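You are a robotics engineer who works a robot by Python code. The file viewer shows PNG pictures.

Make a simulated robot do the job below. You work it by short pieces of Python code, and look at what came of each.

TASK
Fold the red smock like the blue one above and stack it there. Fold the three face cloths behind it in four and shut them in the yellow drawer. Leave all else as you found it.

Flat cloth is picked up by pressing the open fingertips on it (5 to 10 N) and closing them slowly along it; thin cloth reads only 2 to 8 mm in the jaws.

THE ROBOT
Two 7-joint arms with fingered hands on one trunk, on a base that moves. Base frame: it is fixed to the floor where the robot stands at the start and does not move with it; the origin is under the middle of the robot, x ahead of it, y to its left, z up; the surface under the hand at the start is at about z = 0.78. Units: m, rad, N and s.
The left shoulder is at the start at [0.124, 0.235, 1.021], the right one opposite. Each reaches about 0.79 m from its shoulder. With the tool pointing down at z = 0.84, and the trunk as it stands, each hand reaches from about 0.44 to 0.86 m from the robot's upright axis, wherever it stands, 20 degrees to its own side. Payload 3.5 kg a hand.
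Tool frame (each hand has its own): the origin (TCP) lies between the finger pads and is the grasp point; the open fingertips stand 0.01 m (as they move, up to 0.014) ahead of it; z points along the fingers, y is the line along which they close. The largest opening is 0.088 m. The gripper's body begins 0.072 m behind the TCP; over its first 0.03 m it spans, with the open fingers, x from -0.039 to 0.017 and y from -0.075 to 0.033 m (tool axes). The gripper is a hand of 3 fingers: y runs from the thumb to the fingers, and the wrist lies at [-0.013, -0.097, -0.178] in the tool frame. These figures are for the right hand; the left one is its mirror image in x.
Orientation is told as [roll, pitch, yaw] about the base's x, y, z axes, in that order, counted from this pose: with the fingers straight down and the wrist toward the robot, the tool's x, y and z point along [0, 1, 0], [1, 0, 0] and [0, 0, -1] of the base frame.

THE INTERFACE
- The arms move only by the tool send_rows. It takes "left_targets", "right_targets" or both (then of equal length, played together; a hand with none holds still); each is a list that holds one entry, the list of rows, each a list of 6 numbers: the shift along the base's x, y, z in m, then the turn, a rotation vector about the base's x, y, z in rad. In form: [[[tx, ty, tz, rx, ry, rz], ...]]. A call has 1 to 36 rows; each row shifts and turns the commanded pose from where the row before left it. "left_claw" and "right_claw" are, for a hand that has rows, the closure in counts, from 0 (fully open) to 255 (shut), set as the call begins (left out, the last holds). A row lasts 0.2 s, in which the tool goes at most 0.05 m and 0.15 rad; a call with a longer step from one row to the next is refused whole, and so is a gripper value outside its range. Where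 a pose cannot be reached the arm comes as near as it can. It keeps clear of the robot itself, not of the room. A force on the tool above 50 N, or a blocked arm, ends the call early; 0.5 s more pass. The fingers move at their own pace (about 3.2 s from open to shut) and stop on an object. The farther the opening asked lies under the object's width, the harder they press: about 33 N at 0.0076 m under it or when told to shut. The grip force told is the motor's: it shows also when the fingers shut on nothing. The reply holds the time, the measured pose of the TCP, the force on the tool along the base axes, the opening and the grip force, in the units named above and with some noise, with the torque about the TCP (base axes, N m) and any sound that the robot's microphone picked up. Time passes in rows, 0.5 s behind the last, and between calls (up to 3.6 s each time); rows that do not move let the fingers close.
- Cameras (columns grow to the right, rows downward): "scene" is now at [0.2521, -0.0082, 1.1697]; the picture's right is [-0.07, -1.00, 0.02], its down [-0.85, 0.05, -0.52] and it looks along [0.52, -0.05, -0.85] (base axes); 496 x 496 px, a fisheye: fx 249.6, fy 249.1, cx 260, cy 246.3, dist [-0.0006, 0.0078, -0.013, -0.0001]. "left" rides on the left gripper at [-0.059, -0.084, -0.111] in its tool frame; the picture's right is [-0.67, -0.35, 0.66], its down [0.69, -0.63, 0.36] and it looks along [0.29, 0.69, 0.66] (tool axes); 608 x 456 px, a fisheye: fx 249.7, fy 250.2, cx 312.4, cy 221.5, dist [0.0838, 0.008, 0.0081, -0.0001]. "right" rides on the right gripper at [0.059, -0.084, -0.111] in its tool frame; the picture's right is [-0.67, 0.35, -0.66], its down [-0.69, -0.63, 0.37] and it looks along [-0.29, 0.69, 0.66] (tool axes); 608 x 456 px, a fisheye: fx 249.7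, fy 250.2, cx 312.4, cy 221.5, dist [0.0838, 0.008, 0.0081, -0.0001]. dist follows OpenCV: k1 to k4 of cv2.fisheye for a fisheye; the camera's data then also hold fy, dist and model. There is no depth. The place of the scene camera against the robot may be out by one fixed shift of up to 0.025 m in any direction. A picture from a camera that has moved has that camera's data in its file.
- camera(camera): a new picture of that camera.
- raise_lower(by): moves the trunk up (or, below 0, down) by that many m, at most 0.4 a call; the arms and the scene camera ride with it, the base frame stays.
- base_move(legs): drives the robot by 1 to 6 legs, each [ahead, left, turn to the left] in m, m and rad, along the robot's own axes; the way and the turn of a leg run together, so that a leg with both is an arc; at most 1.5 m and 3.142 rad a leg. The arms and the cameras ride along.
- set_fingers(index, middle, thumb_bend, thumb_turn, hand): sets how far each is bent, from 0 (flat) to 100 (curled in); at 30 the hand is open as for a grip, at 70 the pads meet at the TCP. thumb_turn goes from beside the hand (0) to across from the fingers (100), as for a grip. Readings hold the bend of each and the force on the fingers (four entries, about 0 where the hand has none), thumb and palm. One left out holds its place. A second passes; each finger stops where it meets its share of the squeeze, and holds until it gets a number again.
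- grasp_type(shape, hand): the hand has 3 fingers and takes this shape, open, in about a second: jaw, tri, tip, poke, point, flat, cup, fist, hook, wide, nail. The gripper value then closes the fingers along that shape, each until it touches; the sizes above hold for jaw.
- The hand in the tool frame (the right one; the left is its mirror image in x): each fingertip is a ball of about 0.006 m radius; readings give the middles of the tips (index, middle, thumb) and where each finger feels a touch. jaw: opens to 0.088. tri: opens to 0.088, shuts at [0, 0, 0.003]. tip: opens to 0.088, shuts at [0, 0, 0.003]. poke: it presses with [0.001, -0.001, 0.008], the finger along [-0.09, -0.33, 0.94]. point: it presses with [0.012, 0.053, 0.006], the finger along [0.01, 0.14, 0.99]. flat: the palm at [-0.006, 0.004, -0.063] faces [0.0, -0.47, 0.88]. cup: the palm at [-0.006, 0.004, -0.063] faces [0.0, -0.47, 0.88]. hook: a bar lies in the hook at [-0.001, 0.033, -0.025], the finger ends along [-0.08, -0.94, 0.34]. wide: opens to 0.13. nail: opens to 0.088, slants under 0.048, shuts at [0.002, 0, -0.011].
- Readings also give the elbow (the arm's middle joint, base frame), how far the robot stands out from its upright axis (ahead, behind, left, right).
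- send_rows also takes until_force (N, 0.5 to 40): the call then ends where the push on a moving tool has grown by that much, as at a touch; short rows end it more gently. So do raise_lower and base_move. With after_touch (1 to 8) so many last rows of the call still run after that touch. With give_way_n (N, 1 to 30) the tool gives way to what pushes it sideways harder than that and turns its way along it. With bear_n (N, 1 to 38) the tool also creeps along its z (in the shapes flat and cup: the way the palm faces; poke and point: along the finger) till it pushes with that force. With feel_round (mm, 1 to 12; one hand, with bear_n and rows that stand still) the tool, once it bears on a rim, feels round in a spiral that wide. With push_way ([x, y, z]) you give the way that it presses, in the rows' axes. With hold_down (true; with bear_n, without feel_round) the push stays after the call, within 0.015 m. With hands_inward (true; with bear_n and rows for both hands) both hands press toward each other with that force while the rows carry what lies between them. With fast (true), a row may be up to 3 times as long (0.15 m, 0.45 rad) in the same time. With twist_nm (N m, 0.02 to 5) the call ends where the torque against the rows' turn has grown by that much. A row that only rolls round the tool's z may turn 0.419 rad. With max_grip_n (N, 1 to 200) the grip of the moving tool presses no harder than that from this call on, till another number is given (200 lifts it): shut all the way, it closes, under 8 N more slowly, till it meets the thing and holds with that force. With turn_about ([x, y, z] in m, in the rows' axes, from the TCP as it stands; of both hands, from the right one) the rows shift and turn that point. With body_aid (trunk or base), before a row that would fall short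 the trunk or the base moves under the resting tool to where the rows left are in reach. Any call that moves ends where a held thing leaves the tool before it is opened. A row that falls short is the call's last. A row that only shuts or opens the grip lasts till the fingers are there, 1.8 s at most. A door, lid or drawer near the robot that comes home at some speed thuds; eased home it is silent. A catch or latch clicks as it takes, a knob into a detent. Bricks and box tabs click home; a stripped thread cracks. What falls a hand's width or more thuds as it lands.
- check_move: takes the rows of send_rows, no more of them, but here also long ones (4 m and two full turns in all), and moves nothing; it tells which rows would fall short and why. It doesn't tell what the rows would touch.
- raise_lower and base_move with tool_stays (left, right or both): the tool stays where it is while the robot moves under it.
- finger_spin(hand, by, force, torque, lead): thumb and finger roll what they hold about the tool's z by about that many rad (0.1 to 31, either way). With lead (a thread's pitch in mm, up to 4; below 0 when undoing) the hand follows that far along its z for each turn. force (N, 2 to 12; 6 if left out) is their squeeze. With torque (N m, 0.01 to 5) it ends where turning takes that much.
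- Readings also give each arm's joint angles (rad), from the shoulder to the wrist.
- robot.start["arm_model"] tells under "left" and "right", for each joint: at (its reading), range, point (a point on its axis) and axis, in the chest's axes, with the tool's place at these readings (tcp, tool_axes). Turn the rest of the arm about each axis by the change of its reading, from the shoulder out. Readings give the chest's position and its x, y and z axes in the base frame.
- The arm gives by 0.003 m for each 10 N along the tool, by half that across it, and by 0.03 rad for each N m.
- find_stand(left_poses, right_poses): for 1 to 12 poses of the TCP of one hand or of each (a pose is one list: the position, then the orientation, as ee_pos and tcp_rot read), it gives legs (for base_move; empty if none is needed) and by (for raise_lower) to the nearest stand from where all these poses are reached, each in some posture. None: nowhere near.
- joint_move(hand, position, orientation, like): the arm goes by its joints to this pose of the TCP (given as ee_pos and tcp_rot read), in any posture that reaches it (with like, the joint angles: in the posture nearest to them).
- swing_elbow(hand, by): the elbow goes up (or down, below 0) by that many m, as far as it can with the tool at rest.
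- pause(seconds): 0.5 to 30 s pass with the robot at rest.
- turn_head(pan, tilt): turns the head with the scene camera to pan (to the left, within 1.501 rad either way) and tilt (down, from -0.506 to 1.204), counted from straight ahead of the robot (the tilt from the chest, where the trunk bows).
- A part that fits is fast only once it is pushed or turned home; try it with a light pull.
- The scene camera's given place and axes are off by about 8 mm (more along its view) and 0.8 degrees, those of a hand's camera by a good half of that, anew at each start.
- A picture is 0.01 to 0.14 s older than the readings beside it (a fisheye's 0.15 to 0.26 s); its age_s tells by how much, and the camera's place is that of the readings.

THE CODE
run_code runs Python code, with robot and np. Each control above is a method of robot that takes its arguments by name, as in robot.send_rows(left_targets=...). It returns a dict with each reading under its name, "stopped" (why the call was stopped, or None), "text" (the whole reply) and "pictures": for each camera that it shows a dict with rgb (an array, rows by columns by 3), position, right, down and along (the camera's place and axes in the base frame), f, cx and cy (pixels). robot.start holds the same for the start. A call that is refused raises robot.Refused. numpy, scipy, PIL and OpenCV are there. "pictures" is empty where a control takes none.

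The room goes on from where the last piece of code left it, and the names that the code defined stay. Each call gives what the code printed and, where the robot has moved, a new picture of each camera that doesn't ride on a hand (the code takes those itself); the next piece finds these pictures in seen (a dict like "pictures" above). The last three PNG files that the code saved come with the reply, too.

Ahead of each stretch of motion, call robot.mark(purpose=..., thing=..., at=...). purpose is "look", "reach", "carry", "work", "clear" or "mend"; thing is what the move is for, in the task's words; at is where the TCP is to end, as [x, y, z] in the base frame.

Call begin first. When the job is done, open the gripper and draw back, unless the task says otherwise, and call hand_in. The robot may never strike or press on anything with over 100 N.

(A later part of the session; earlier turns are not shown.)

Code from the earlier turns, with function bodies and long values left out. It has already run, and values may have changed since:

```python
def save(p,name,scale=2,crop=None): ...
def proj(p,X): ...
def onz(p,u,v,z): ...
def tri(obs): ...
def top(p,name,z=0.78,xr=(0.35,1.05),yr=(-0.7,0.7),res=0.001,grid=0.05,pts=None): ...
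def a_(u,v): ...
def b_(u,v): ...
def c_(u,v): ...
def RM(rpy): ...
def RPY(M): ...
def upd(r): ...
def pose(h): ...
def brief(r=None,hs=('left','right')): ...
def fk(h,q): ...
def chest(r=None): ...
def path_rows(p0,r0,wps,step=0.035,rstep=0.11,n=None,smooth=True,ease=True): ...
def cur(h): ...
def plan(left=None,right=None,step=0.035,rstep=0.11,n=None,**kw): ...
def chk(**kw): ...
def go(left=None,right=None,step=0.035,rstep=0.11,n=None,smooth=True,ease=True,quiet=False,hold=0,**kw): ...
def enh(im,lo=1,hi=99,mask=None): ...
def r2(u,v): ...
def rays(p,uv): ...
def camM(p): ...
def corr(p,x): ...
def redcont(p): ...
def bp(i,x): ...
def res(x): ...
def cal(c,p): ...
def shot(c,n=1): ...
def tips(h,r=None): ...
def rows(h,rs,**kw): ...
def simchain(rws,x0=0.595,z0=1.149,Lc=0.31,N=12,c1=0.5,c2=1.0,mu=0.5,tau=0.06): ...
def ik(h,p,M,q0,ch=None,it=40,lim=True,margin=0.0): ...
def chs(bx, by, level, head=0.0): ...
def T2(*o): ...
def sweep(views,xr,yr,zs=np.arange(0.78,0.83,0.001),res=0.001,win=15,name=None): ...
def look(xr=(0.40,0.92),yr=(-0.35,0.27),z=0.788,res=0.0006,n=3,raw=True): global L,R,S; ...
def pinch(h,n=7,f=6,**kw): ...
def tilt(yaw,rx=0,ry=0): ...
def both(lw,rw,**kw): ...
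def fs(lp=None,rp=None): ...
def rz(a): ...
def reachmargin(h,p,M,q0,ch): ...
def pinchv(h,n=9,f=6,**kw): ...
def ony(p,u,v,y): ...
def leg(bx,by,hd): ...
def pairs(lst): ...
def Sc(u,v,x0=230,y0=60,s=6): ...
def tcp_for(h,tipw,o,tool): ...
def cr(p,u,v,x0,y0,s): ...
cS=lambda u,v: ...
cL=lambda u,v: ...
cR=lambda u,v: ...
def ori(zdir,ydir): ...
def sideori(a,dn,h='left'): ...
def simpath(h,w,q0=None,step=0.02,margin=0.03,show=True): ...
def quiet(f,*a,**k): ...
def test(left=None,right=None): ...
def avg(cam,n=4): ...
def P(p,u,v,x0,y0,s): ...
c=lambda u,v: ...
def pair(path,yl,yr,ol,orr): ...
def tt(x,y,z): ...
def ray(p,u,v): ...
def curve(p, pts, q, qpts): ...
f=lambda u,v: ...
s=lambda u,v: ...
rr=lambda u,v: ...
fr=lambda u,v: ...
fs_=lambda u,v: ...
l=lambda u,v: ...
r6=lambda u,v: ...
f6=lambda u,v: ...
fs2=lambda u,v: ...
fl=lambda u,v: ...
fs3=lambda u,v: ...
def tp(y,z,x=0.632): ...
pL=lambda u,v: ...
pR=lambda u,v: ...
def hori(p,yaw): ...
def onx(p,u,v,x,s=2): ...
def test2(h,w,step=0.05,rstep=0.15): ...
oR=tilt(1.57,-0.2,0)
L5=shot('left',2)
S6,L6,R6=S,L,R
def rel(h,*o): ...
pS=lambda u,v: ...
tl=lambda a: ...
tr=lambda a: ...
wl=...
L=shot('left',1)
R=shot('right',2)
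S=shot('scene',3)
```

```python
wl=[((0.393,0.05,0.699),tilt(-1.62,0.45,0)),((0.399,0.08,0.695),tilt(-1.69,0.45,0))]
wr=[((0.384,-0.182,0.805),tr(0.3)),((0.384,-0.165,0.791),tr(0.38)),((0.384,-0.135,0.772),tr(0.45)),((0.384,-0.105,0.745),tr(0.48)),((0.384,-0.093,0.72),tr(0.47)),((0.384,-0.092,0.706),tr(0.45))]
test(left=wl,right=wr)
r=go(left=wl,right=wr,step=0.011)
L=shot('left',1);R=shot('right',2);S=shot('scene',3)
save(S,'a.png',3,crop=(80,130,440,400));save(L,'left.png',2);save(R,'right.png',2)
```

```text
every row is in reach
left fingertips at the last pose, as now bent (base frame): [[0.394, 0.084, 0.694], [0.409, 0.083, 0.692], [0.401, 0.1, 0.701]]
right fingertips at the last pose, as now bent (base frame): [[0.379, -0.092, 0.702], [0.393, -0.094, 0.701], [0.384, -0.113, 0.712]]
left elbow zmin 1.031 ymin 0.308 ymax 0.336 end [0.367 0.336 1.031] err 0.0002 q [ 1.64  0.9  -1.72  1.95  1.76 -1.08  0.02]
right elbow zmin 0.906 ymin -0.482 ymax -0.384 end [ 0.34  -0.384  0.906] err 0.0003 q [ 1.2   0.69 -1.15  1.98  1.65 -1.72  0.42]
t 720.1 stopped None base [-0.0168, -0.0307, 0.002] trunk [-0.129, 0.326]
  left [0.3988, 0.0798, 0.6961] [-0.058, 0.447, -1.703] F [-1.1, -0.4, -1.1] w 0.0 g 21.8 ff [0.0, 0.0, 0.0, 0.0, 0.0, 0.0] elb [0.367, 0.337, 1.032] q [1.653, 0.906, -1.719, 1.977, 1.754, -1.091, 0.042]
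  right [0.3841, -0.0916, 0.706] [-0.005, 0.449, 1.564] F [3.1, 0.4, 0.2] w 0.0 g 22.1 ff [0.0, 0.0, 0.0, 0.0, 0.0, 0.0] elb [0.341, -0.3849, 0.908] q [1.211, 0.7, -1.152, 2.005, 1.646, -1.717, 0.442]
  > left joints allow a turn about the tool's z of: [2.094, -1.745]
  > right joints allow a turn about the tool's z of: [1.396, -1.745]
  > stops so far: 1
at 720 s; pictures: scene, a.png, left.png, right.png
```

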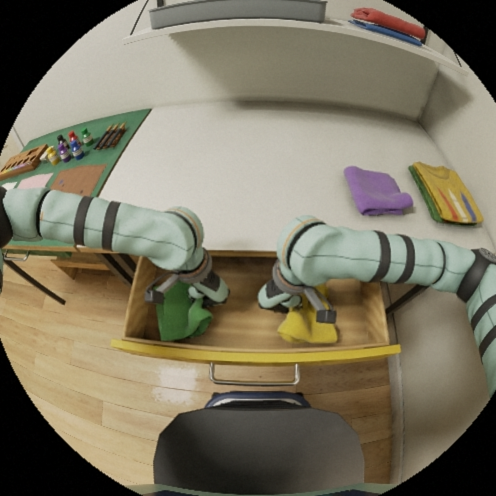

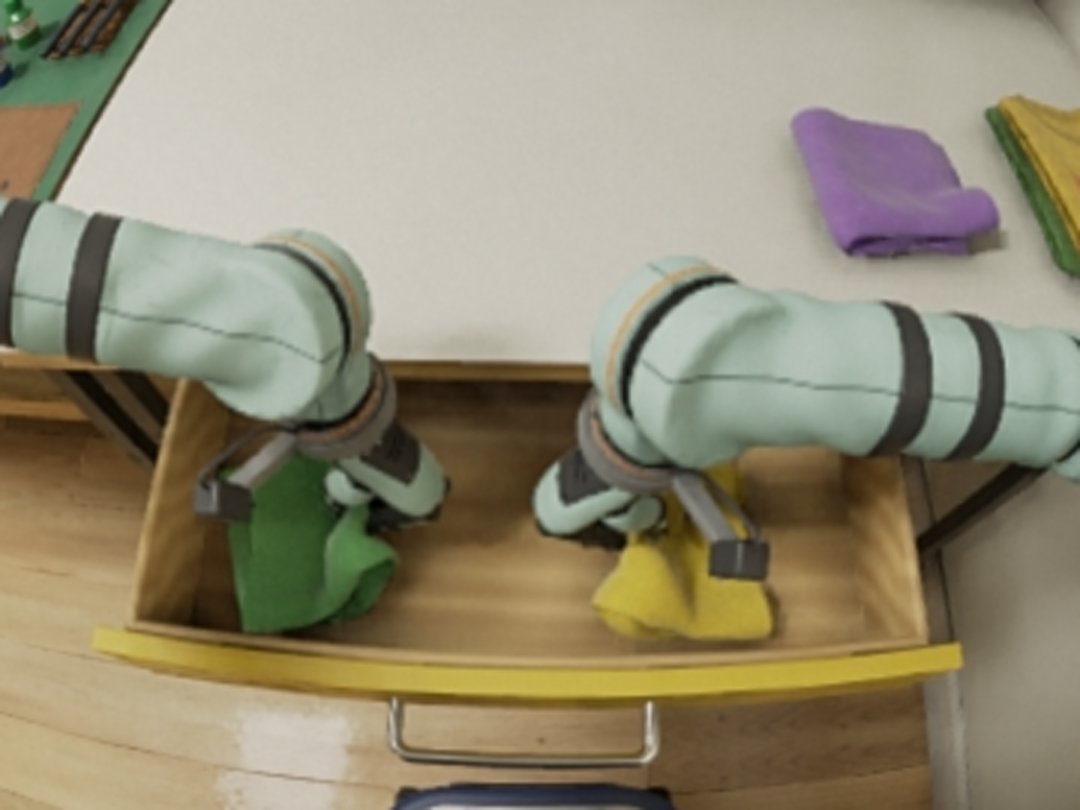

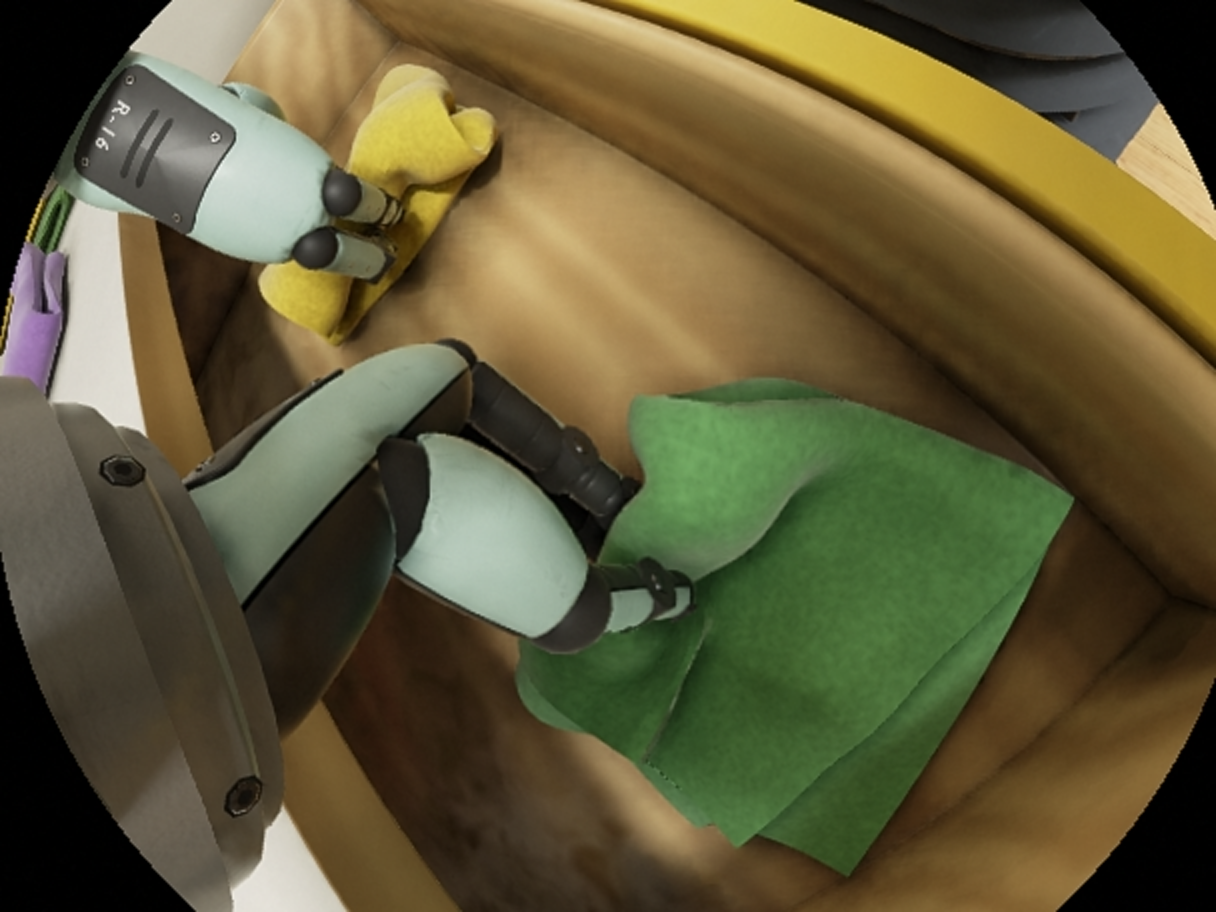

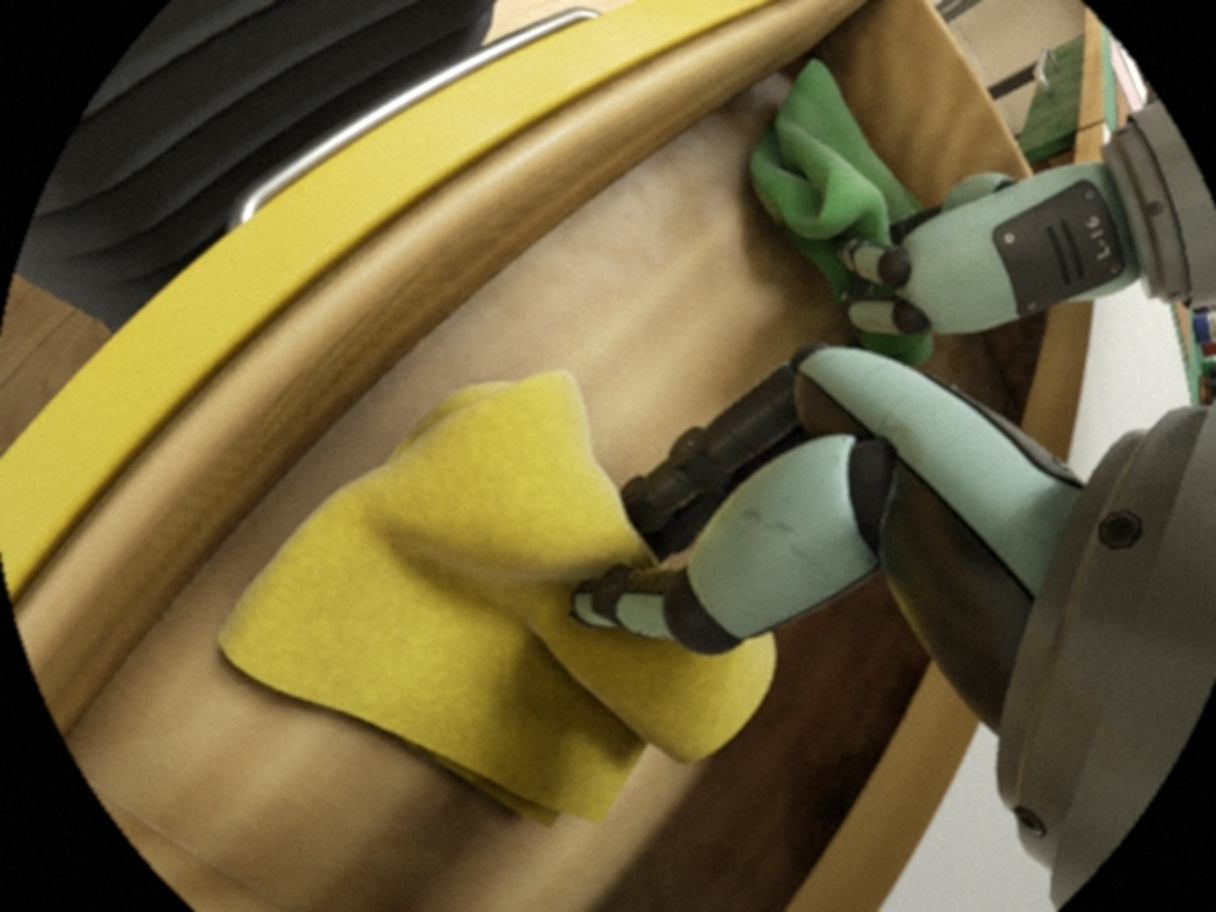

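```python
top(L,'left.png',z=0.682,xr=(0.28,0.52),yr=(-0.02,0.25),res=0.0004,grid=0.02,pts=tips('left'))
top(R,'right.png',z=0.682,xr=(0.28,0.52),yr=(-0.30,-0.02),res=0.0004,grid=0.02,pts=tips('right'))
top(S,'a.png',z=0.685,xr=(0.25,0.55),yr=(-0.35,0.3),res=0.0006)
```

```text
at 720 s; pictures: left.png, right.png, a.png
```

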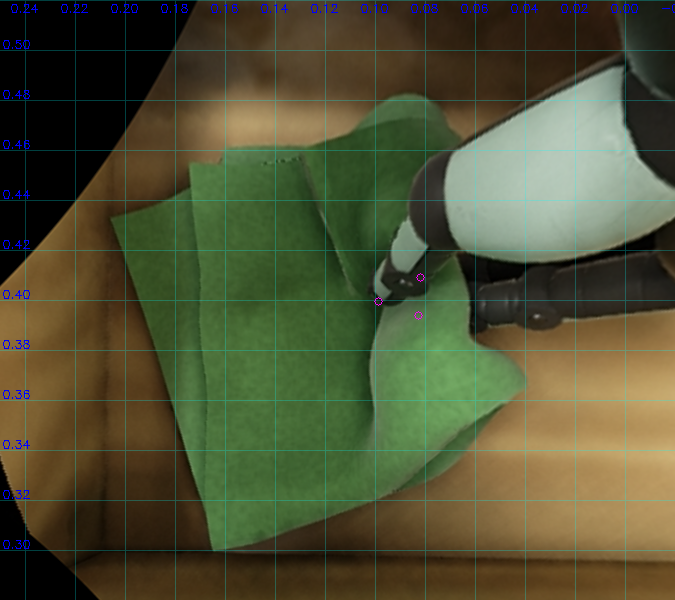

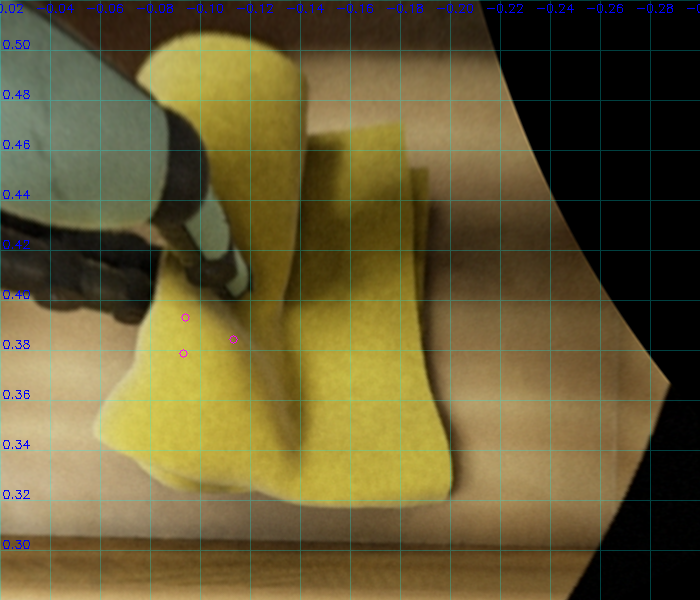

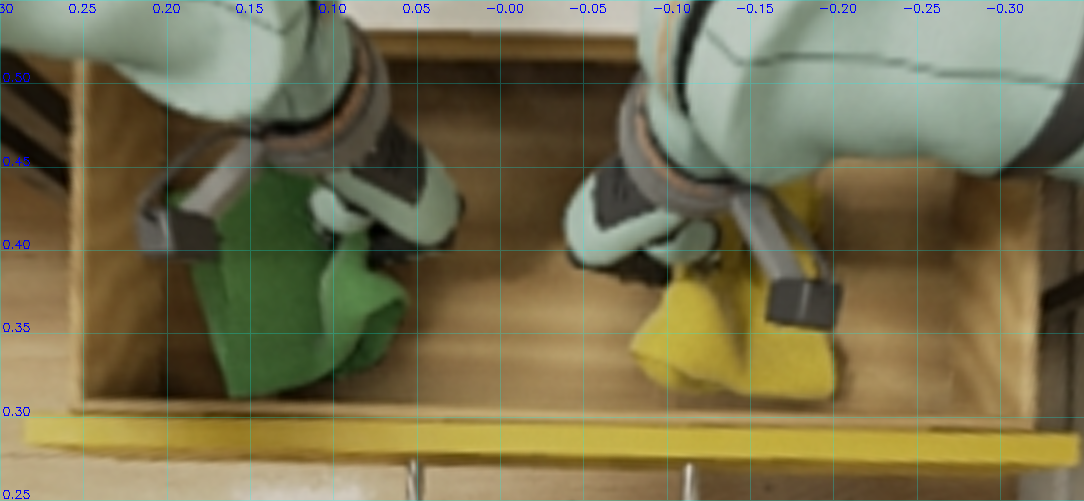

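```python
wl=[((0.398,0.061,0.696),tilt(-1.67,0.45,0))]
wr=[((0.386,-0.12,0.699),tr(0.47)),((0.389,-0.166,0.697),tr(0.5))]
test(left=wl,right=wr)
r=go(left=wl,right=wr,step=0.011)
L=shot('left',1);R=shot('right',2);S=shot('scene',3)
save(S,'a.png',3,crop=(80,130,440,400));save(L,'left.png',2);save(R,'right.png',2)
```

```text
every row is in reach
left fingertips at the last pose, as now bent (base frame): [[0.393, 0.065, 0.694], [0.408, 0.064, 0.693], [0.399, 0.081, 0.701]]
right fingertips at the last pose, as now bent (base frame): [[0.384, -0.168, 0.694], [0.398, -0.169, 0.693], [0.389, -0.187, 0.704]]
left elbow zmin 1.028 ymin 0.321 ymax 0.329 end [0.375 0.321 1.028] err 0.0002 q [ 1.66  0.84 -1.72  1.94  1.74 -1.09  0.09]
right elbow zmin 0.907 ymin -0.439 ymax -0.393 end [ 0.313 -0.439  0.918] err 0.0002 q [ 1.12  0.89 -1.11  2.05  1.66 -1.69  0.29]
t 722.7 stopped None base [-0.0168, -0.0307, 0.002] trunk [-0.129, 0.326]
  left [0.3983, 0.0619, 0.6952] [-0.049, 0.44, -1.682] F [0.8, 0.3, -1.8] w 0.0 g 21.6 ff [0.1, 0.0, 0.0, 0.1, 0.0, 0.0] elb [0.373, 0.324, 1.029] q [1.658, 0.857, -1.714, 1.96, 1.735, -1.086, 0.098]
  right [0.3887, -0.1656, 0.6963] [0.002, 0.498, 1.571] F [1.5, -0.1, 2.2] w 0.0 g 22.2 ff [0.0, 0.1, 0.0, 0.0, 0.1, 0.0] elb [0.314, -0.44, 0.921] q [1.133, 0.895, -1.124, 2.07, 1.66, -1.681, 0.3]
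  > left joints allow a turn about the tool's z of: [1.92, -1.745]
  > right joints allow a turn about the tool's z of: [1.396, -2.269]
  > stops so far: 1
at 723 s; pictures: scene, a.png, left.png, right.png
```

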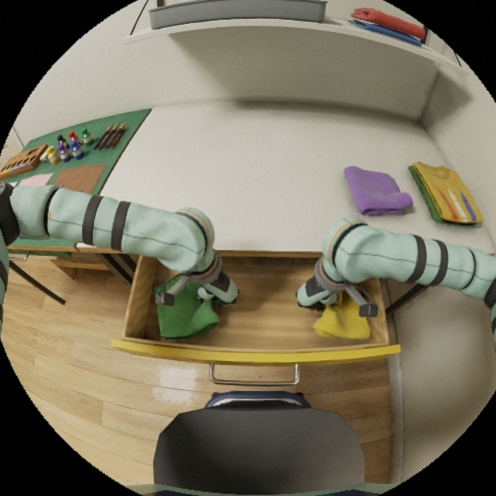

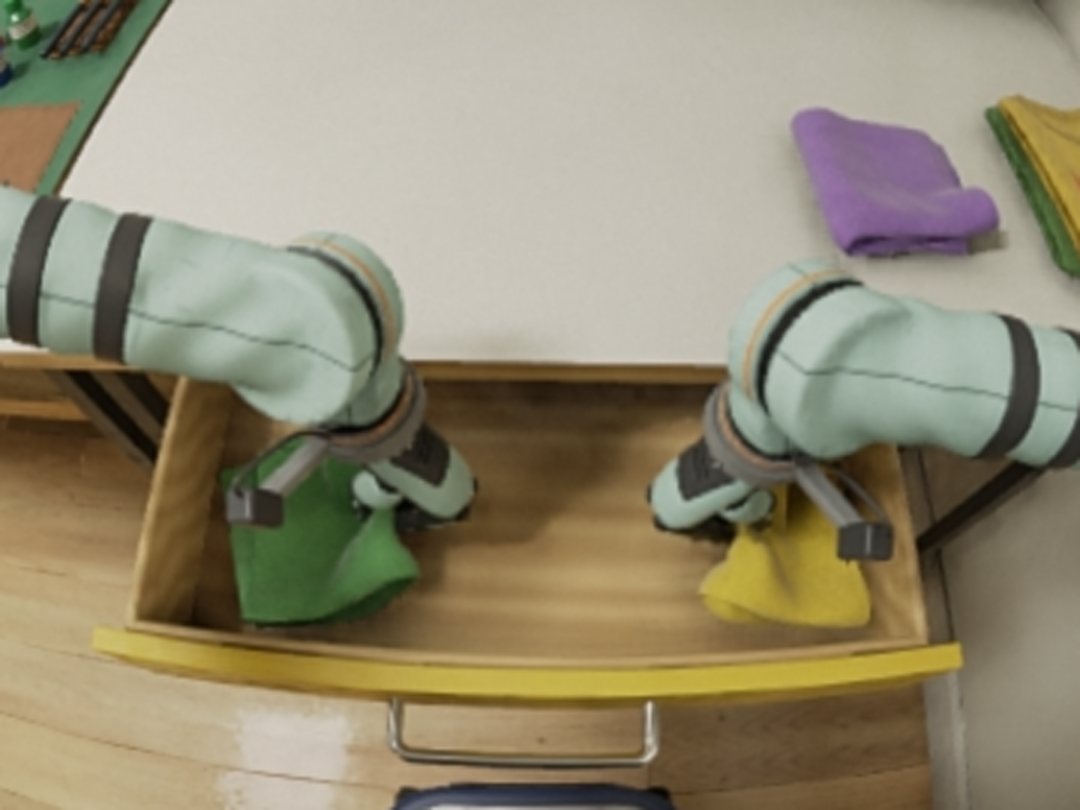

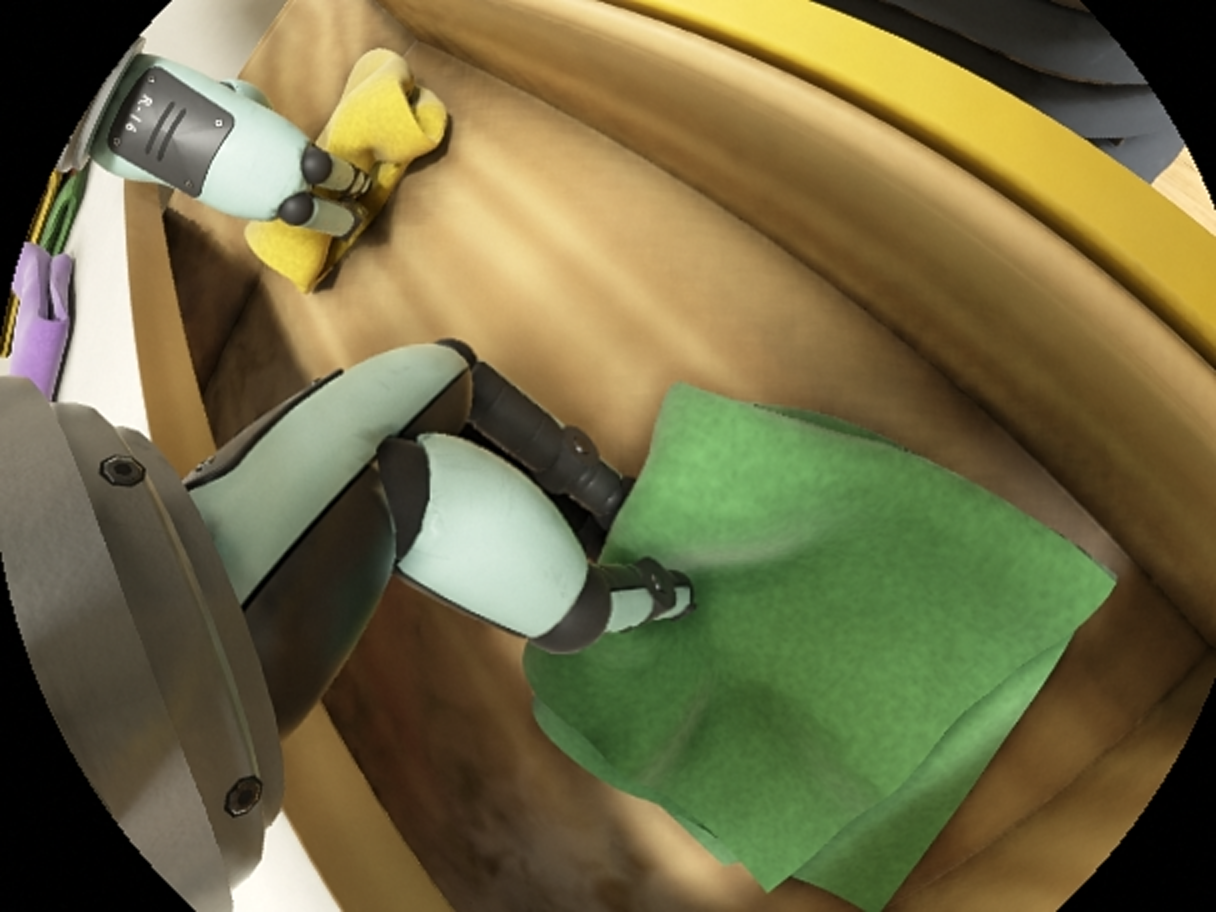

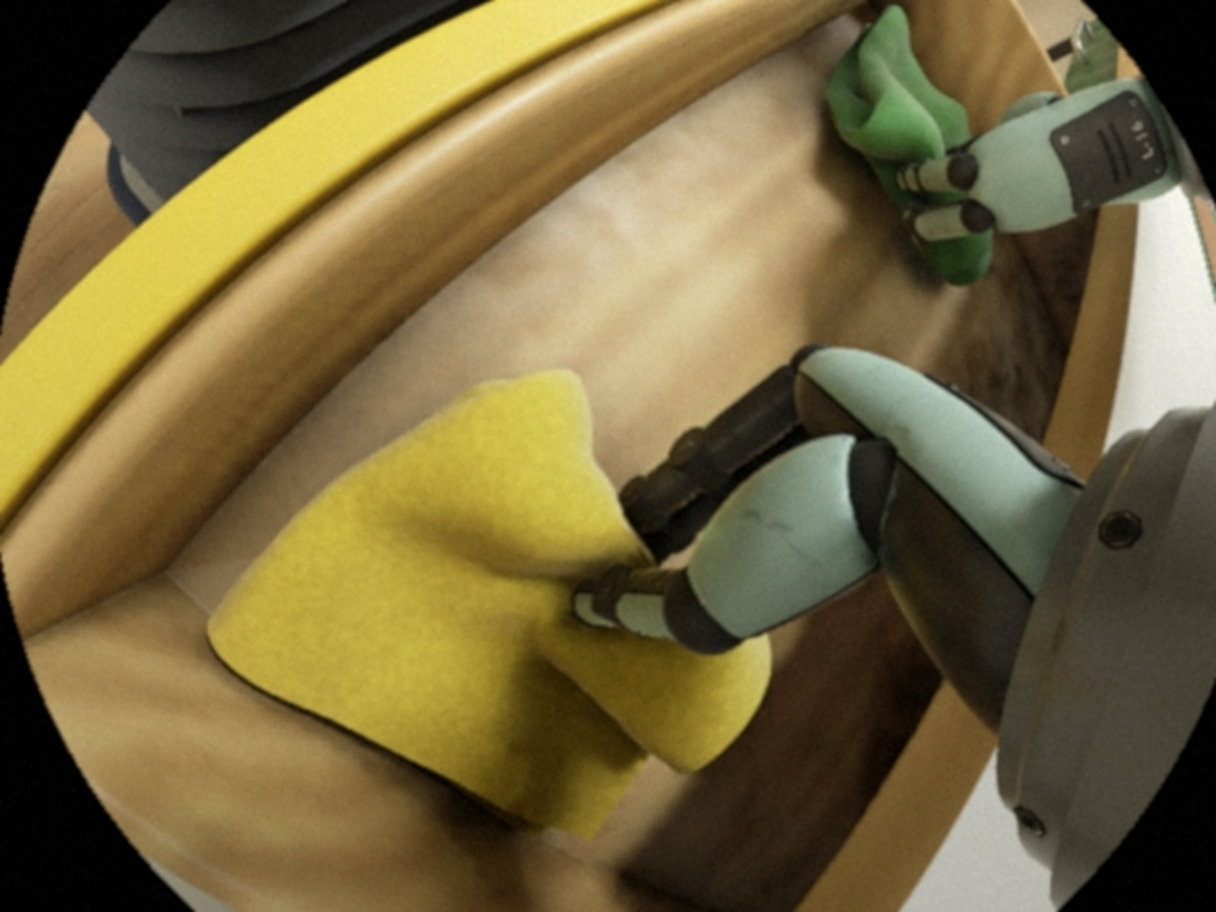

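```python
r=go(right=[((0.389,-0.139,0.697),tr(0.45))],step=0.008)
robot.mark(purpose='clear',thing='green and yellow face cloths',at=[0.39,-0.12,0.80])
r=upd(robot.send_rows(left_targets=[[[0,0,0.001,0,0,0]]*3+[[0,-0.001,0.003,0,0,0]]*3+[[0,-0.002,0.008,0,0,0]]*3],right_targets=[[[0,0,0.001,0,0,0]]*3+[[0,0.001,0.003,0,0,0]]*3+[[0,0.002,0.008,0,0,0]]*3],left_claw=125,right_claw=125));brief(r,['left','right'])
L=shot('left',1);R=shot('right',2);S=shot('scene',3)
save(S,'a.png',3,crop=(80,130,440,400));save(L,'left.png',2);save(R,'right.png',2)
```

```text
t 724.2 stopped None base [-0.0168, -0.0307, 0.002] trunk [-0.129, 0.326]
  right [0.389, -0.1397, 0.6973] [-0.002, 0.45, 1.569] F [2.4, 0.5, -0.2] w 0.0 g 21.7 ff [0.0, 0.0, 0.1, 0.0, 0.1, 0.0] elb [0.318, -0.425, 0.909] q [1.124, 0.831, -1.101, 2.047, 1.641, -1.679, 0.314]
  > right joints allow a turn about the tool's z of: [1.396, -2.094]
  > stops so far: 1
t 726.4 stopped None base [-0.0169, -0.0307, 0.002] trunk [-0.129, 0.326]
  left [0.3977, 0.0526, 0.7312] [-0.049, 0.442, -1.682] F [-0.6, -0.3, 0.2] w 0.0446 g 0.1 ff [0.0, 0.0, 0.1, 0.0, 0.0, 0.1] elb [0.375, 0.321, 1.053] q [1.737, 0.871, -1.689, 2.002, 1.822, -1.131, 0.131]
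  right [0.3887, -0.1306, 0.7328] [-0.002, 0.452, 1.569] F [2.1, -0.3, -1.3] w 0.0452 g 0.0 ff [0.0, 0.1, 0.0, 0.0, 0.1, 0.1] elb [0.333, -0.42, 0.933] q [1.22, 0.841, -1.101, 2.089, 1.744, -1.723, 0.396]
  > left joints allow a turn about the tool's z of: [1.571, -1.92]
  > right joints allow a turn about the tool's z of: [1.571, -1.745]
  > stops so far: 1
at 726 s; pictures: scene, a.png, left.png, right.png
```

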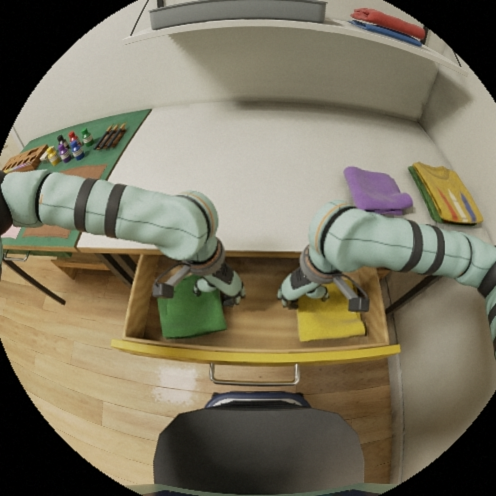

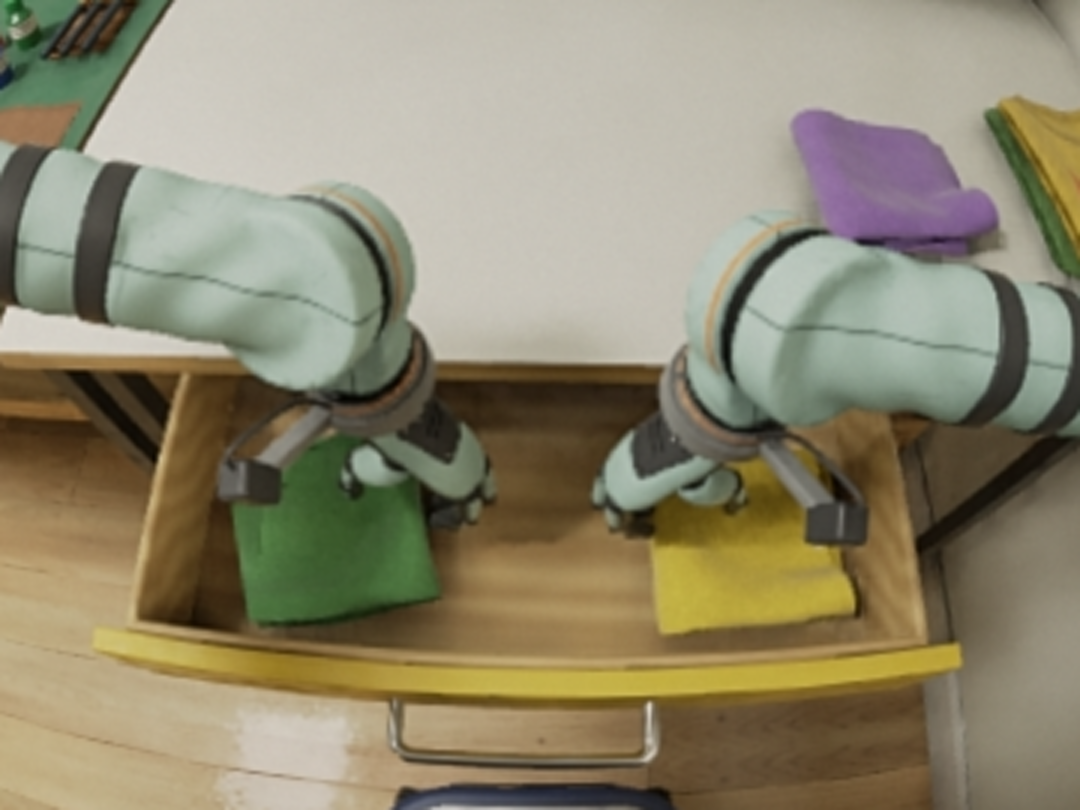

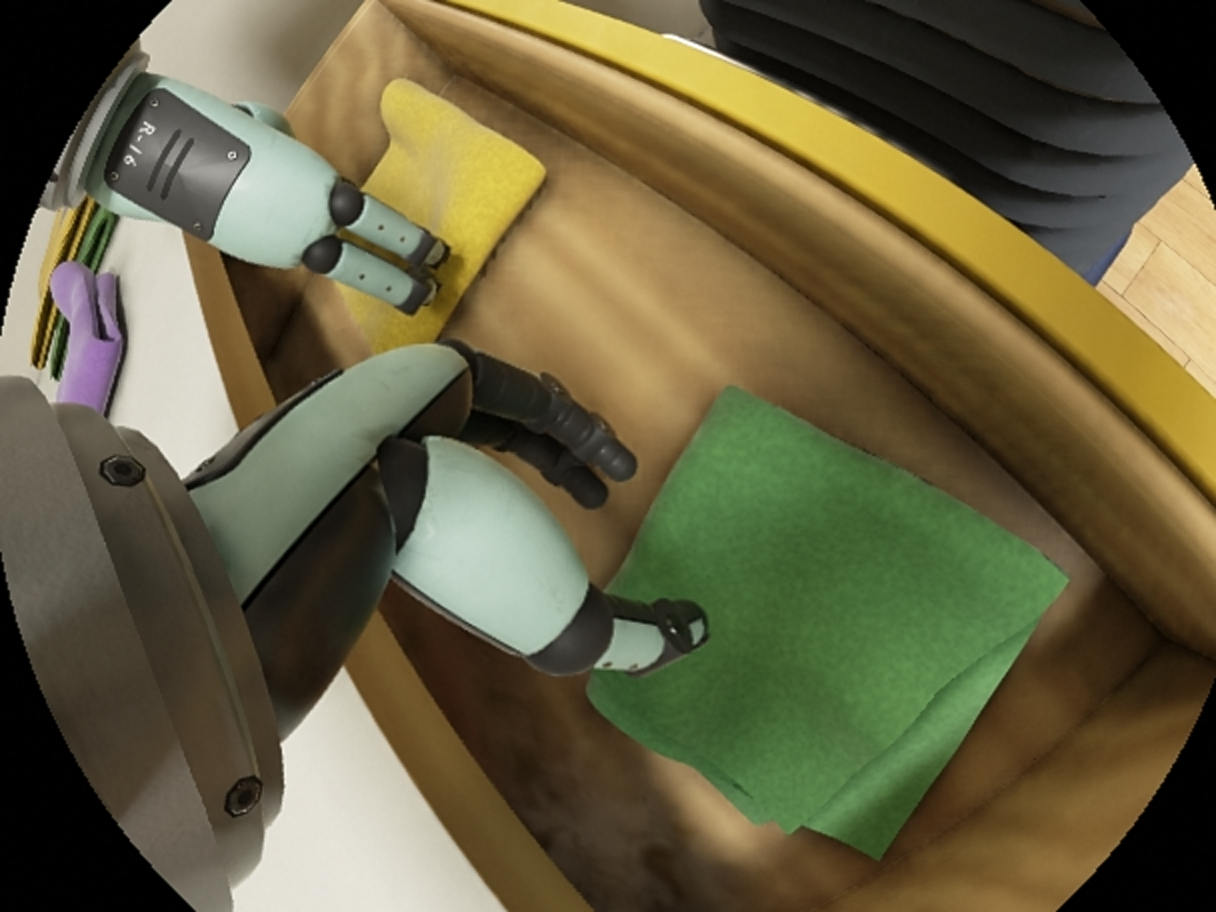

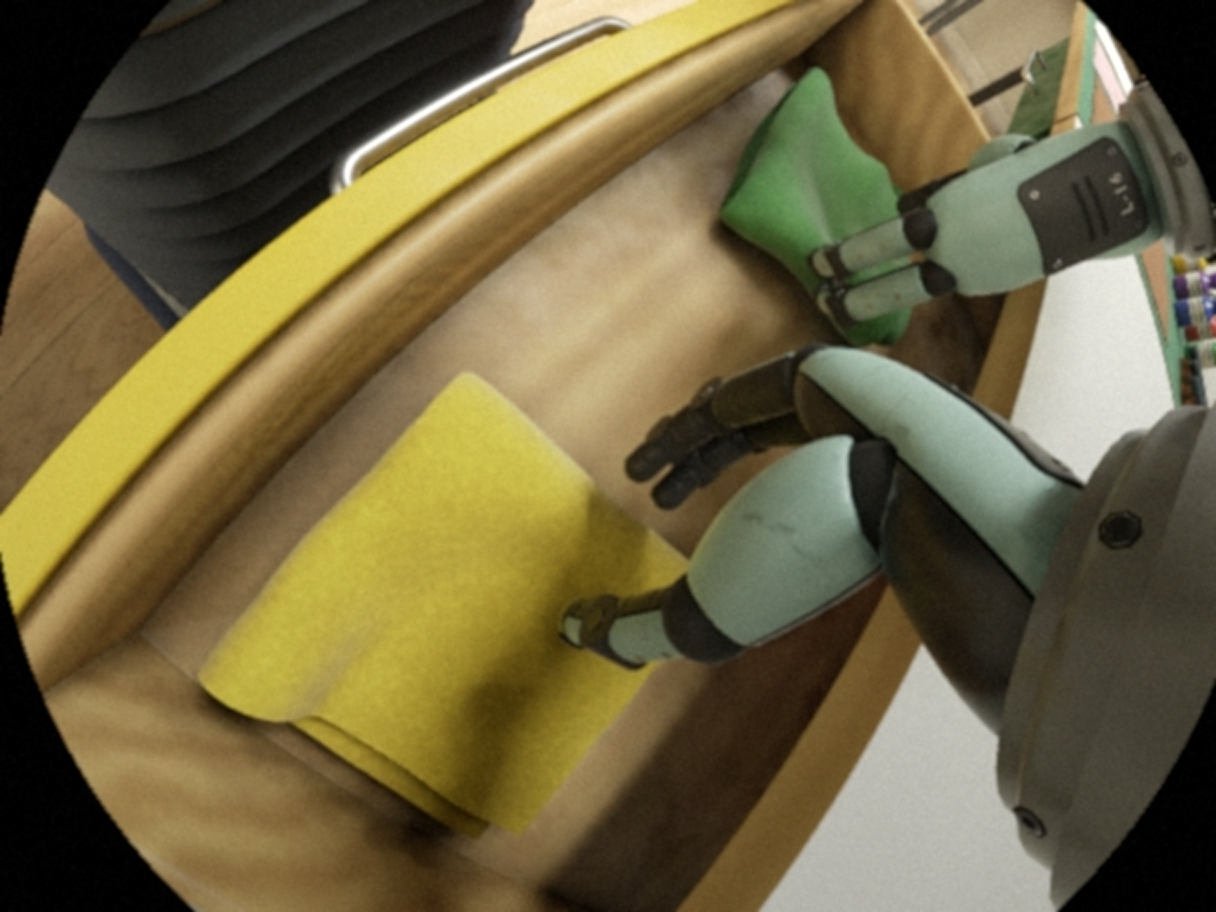

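```python
wl=[((0.395,0.075,0.80),tilt(-1.62,0.35,0)),((0.40,0.19,0.86),tl(0.2))]
wr=[((0.392,-0.14,0.80),tr(0.38)),((0.47,-0.20,0.865),tr(0.28)),((0.628,-0.268,0.858),oR)]
test(left=wl,right=wr)
robot.mark(purpose='reach',thing='purple face cloth',at=[0.628,-0.268,0.796])
r=go(left=wl,right=wr)
L=shot('left',1);R=shot('right',3);S=shot('scene',3)
save(S,'a.png',3,crop=(80,130,440,400));top(R,'left.png',z=0.797,xr=(0.50,0.76),yr=(-0.45,-0.18),res=0.0004,grid=0.02,pts=tips('right'));save(R,'right.png',2)
```

```text
every row is in reach
left fingertips at the last pose, as now bent (base frame): [[0.395, 0.163, 0.851], [0.41, 0.162, 0.851], [0.4, 0.22, 0.864]]
right fingertips at the last pose, as now bent (base frame): [[0.623, -0.241, 0.85], [0.637, -0.241, 0.85], [0.628, -0.297, 0.861]]
left elbow zmin 1.058 ymin 0.327 ymax 0.463 end [0.232 0.463 1.119] err 0.0002 q [ 1.74  1.59 -1.5   2.2   2.31 -1.14 -0.41]
right elbow zmin 0.939 ymin -0.471 ymax -0.400 end [ 0.366 -0.4    1.007] err 0.0002 q [ 1.48  0.84 -0.77  0.96  2.28 -1.94 -0.54]
t 729.5 stopped None base [-0.0169, -0.0307, 0.002] trunk [-0.129, 0.326]
  left [0.4, 0.19, 0.8601] [0.003, 0.202, -1.567] F [-0.4, -0.1, -0.4] w 0.0446 g 0.2 ff [0.1, 0.0, 0.1, 0.0, 0.0, 0.1] elb [0.228, 0.465, 1.119] q [1.724, 1.599, -1.471, 2.217, 2.299, -1.148, -0.394]
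  right [0.6287, -0.2677, 0.8577] [0.002, 0.195, 1.571] F [2.8, 1.7, 0.4] w 0.0452 g 0.1 ff [0.0, 0.1, 0.0, 0.1, 0.0, 0.0] elb [0.364, -0.404, 1.009] q [1.48, 0.855, -0.777, 0.988, 2.293, -1.937, -0.529]
  > left joints allow a turn about the tool's z of: [1.047, -0.698]
  > right joints allow a turn about the tool's z of: [2.793, -0.524]
  > stops so far: 1
at 729 s; pictures: scene, a.png, left.png, right.png
```

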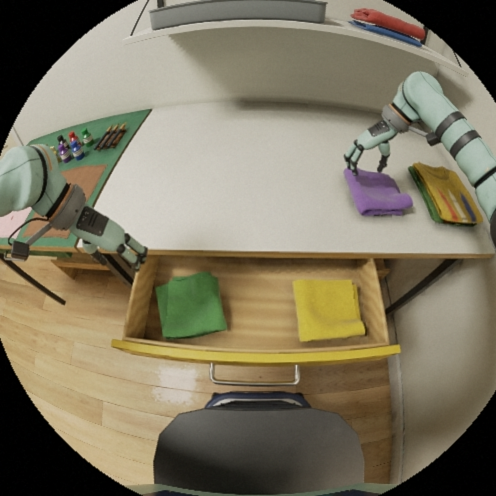

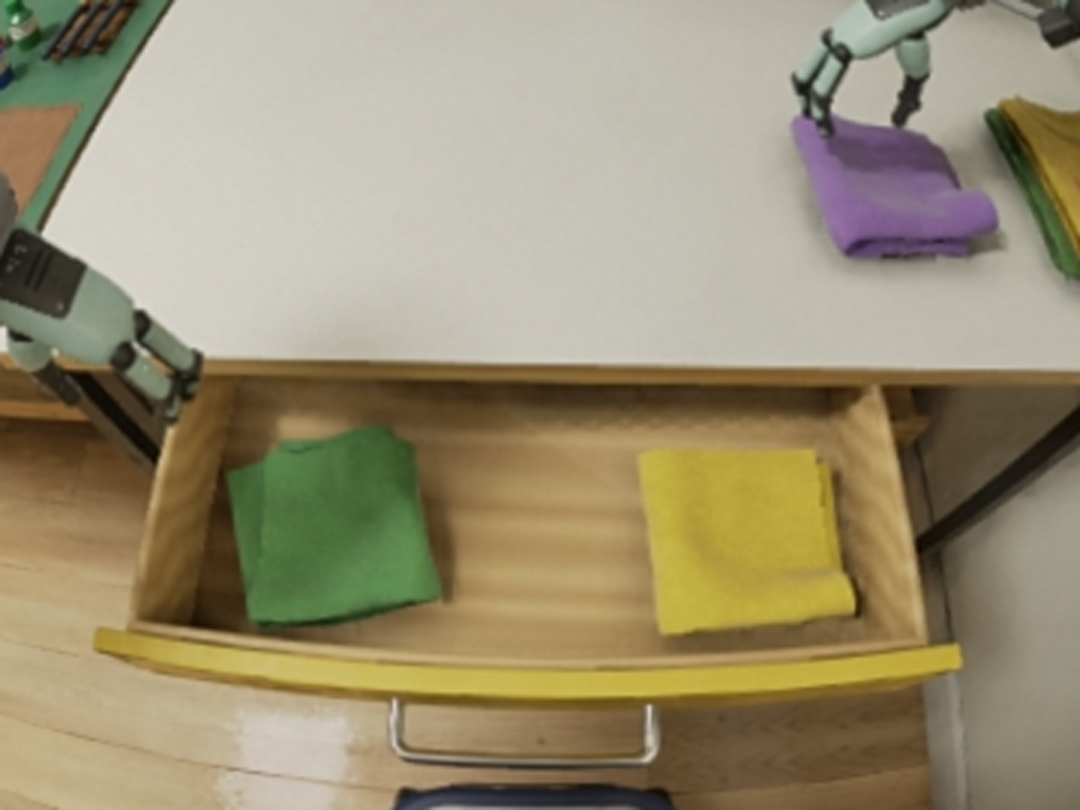

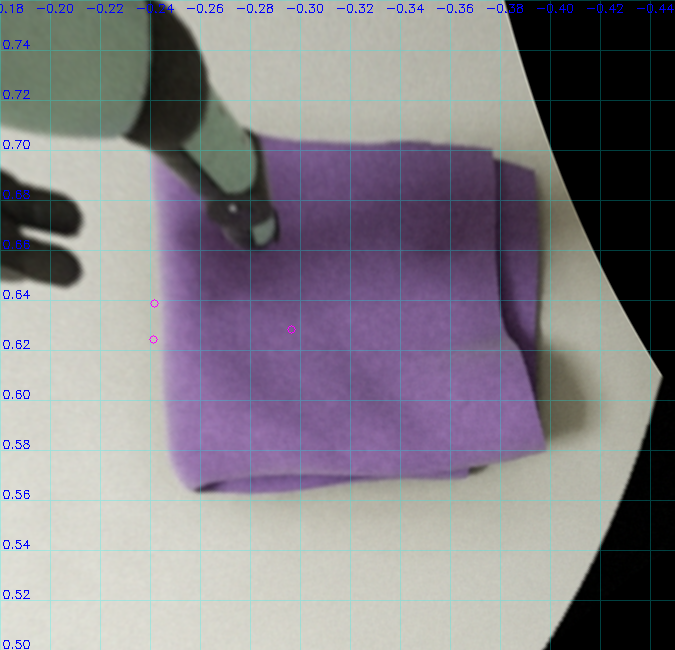

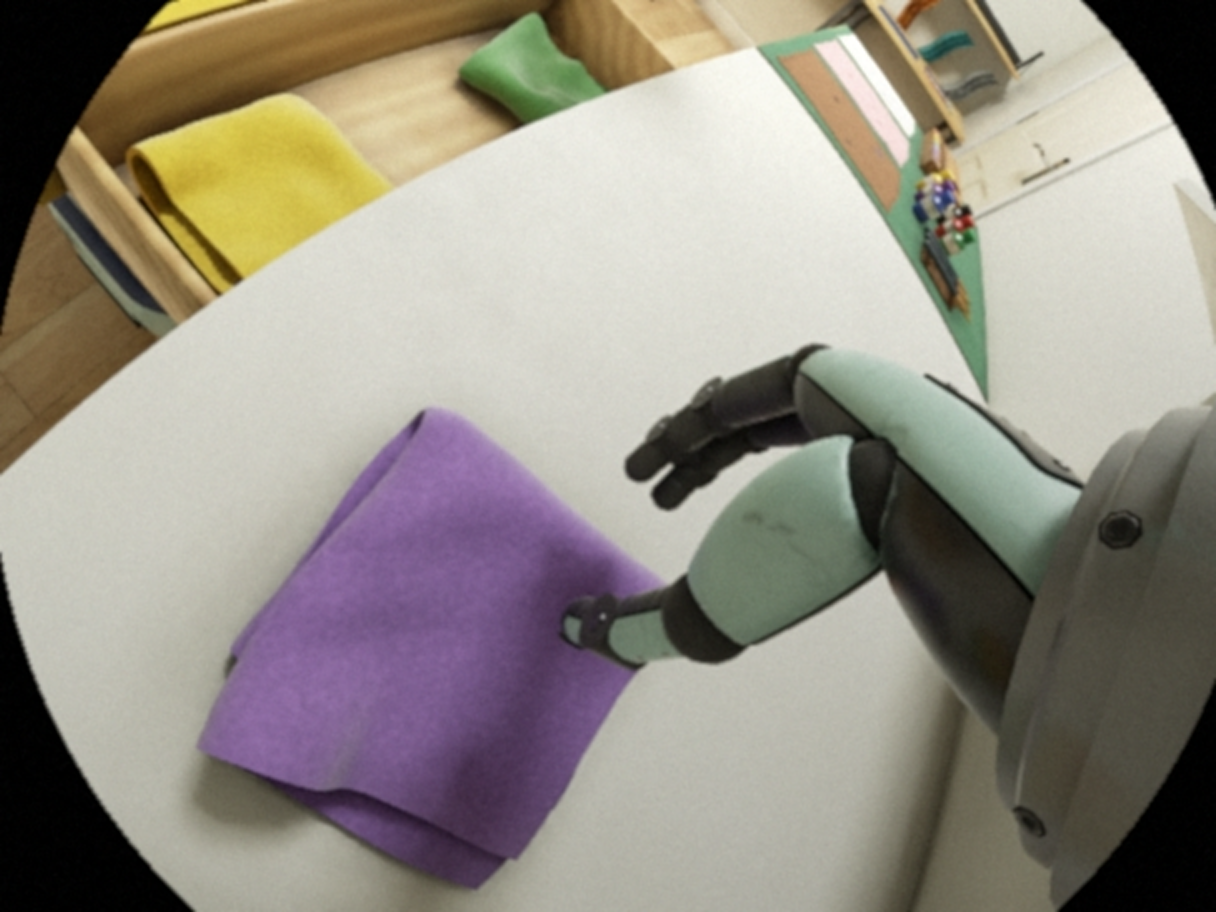

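```python
top(S,None);S7=S
r=go(right=[((0.632,-0.265,0.799),oR)],step=0.02)
r=pinch('right',7,8)
print(r['right_fingertips'],r['right_bend'])
robot.mark(purpose='carry',thing='purple face cloth into the yellow drawer',at=[0.388,0.02,0.697])
r=go(right=[((0.632,-0.272,0.82),oR),((0.631,-0.28,0.845),tr(0.3))],step=0.008)
print(r['right_fingertips'],r['right_bend'])
L=shot('left',1);R=shot('right',2);S=shot('scene',3)
save(S,'a.png',5,crop=(290,110,480,240));top(S7,'left.png',z=0.69,xr=(0.25,0.55),yr=(-0.35,0.3),res=0.0006);save(R,'right.png',2)
```

```text
t 730.7 stopped None base [-0.0168, -0.0307, 0.002] trunk [-0.129, 0.326]
  right [0.6327, -0.2647, 0.7991] [-0.005, 0.206, 1.571] F [1.8, 1.6, 1.8] w 0.0452 g 0.0 ff [0.0, 0.1, 0.0, 0.1, 0.0, 0.1] elb [0.362, -0.395, 0.979] q [1.396, 0.792, -0.766, 0.942, 2.169, -1.827, -0.644]
  > right joints allow a turn about the tool's z of: [2.793, -0.349]
  > stops so far: 1
t 735.4 stopped None base [-0.0169, -0.0307, 0.002] trunk [-0.129, 0.326]
  right [0.6326, -0.2667, 0.7931] [-0.009, 0.211, 1.571] F [1.6, -1.2, 8.9] w 0.0 g 21.8 ff [0.1, 0.1, 0.0, 0.0, 0.1, 0.0] elb [0.362, -0.394, 0.976] q [1.388, 0.785, -0.766, 0.93, 2.154, -1.817, -0.663]
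  > left_mean force: [-0.44, -0.13, -0.42]
  > right_mean force: [2.07, -1.26, 8.15]
  > right joints allow a turn about the tool's z of: [2.793, -0.349]
  > stops so far: 1
[[0.0054, -0.0024, 0.0018], [-0.0093, -0.0003, 0.0024], [-0.0002, -0.0196, 0.0029]] [72.0, 72.0, 60.0, 100.0]
t 737.9 stopped None base [-0.0168, -0.0307, 0.002] trunk [-0.129, 0.325]
  right [0.6304, -0.2804, 0.8415] [0.005, 0.293, 1.567] F [2.2, 1.2, -2.6] w 0.0 g 21.6 ff [0.0, 0.0, 0.0, 0.1, 0.0, 0.0] elb [0.365, -0.4, 1.005] q [1.477, 0.84, -0.803, 0.977, 2.218, -1.953, -0.52]
  > right joints allow a turn about the tool's z of: [2.618, -0.349]
  > stops so far: 1
[[0.0053, -0.0015, 0.002], [-0.0093, -0.0003, 0.0024], [-0.0001, -0.019, 0.0033]] [72.0, 72.0, 60.0, 100.0]
at 738 s; pictures: scene, a.png, left.png, right.png
```

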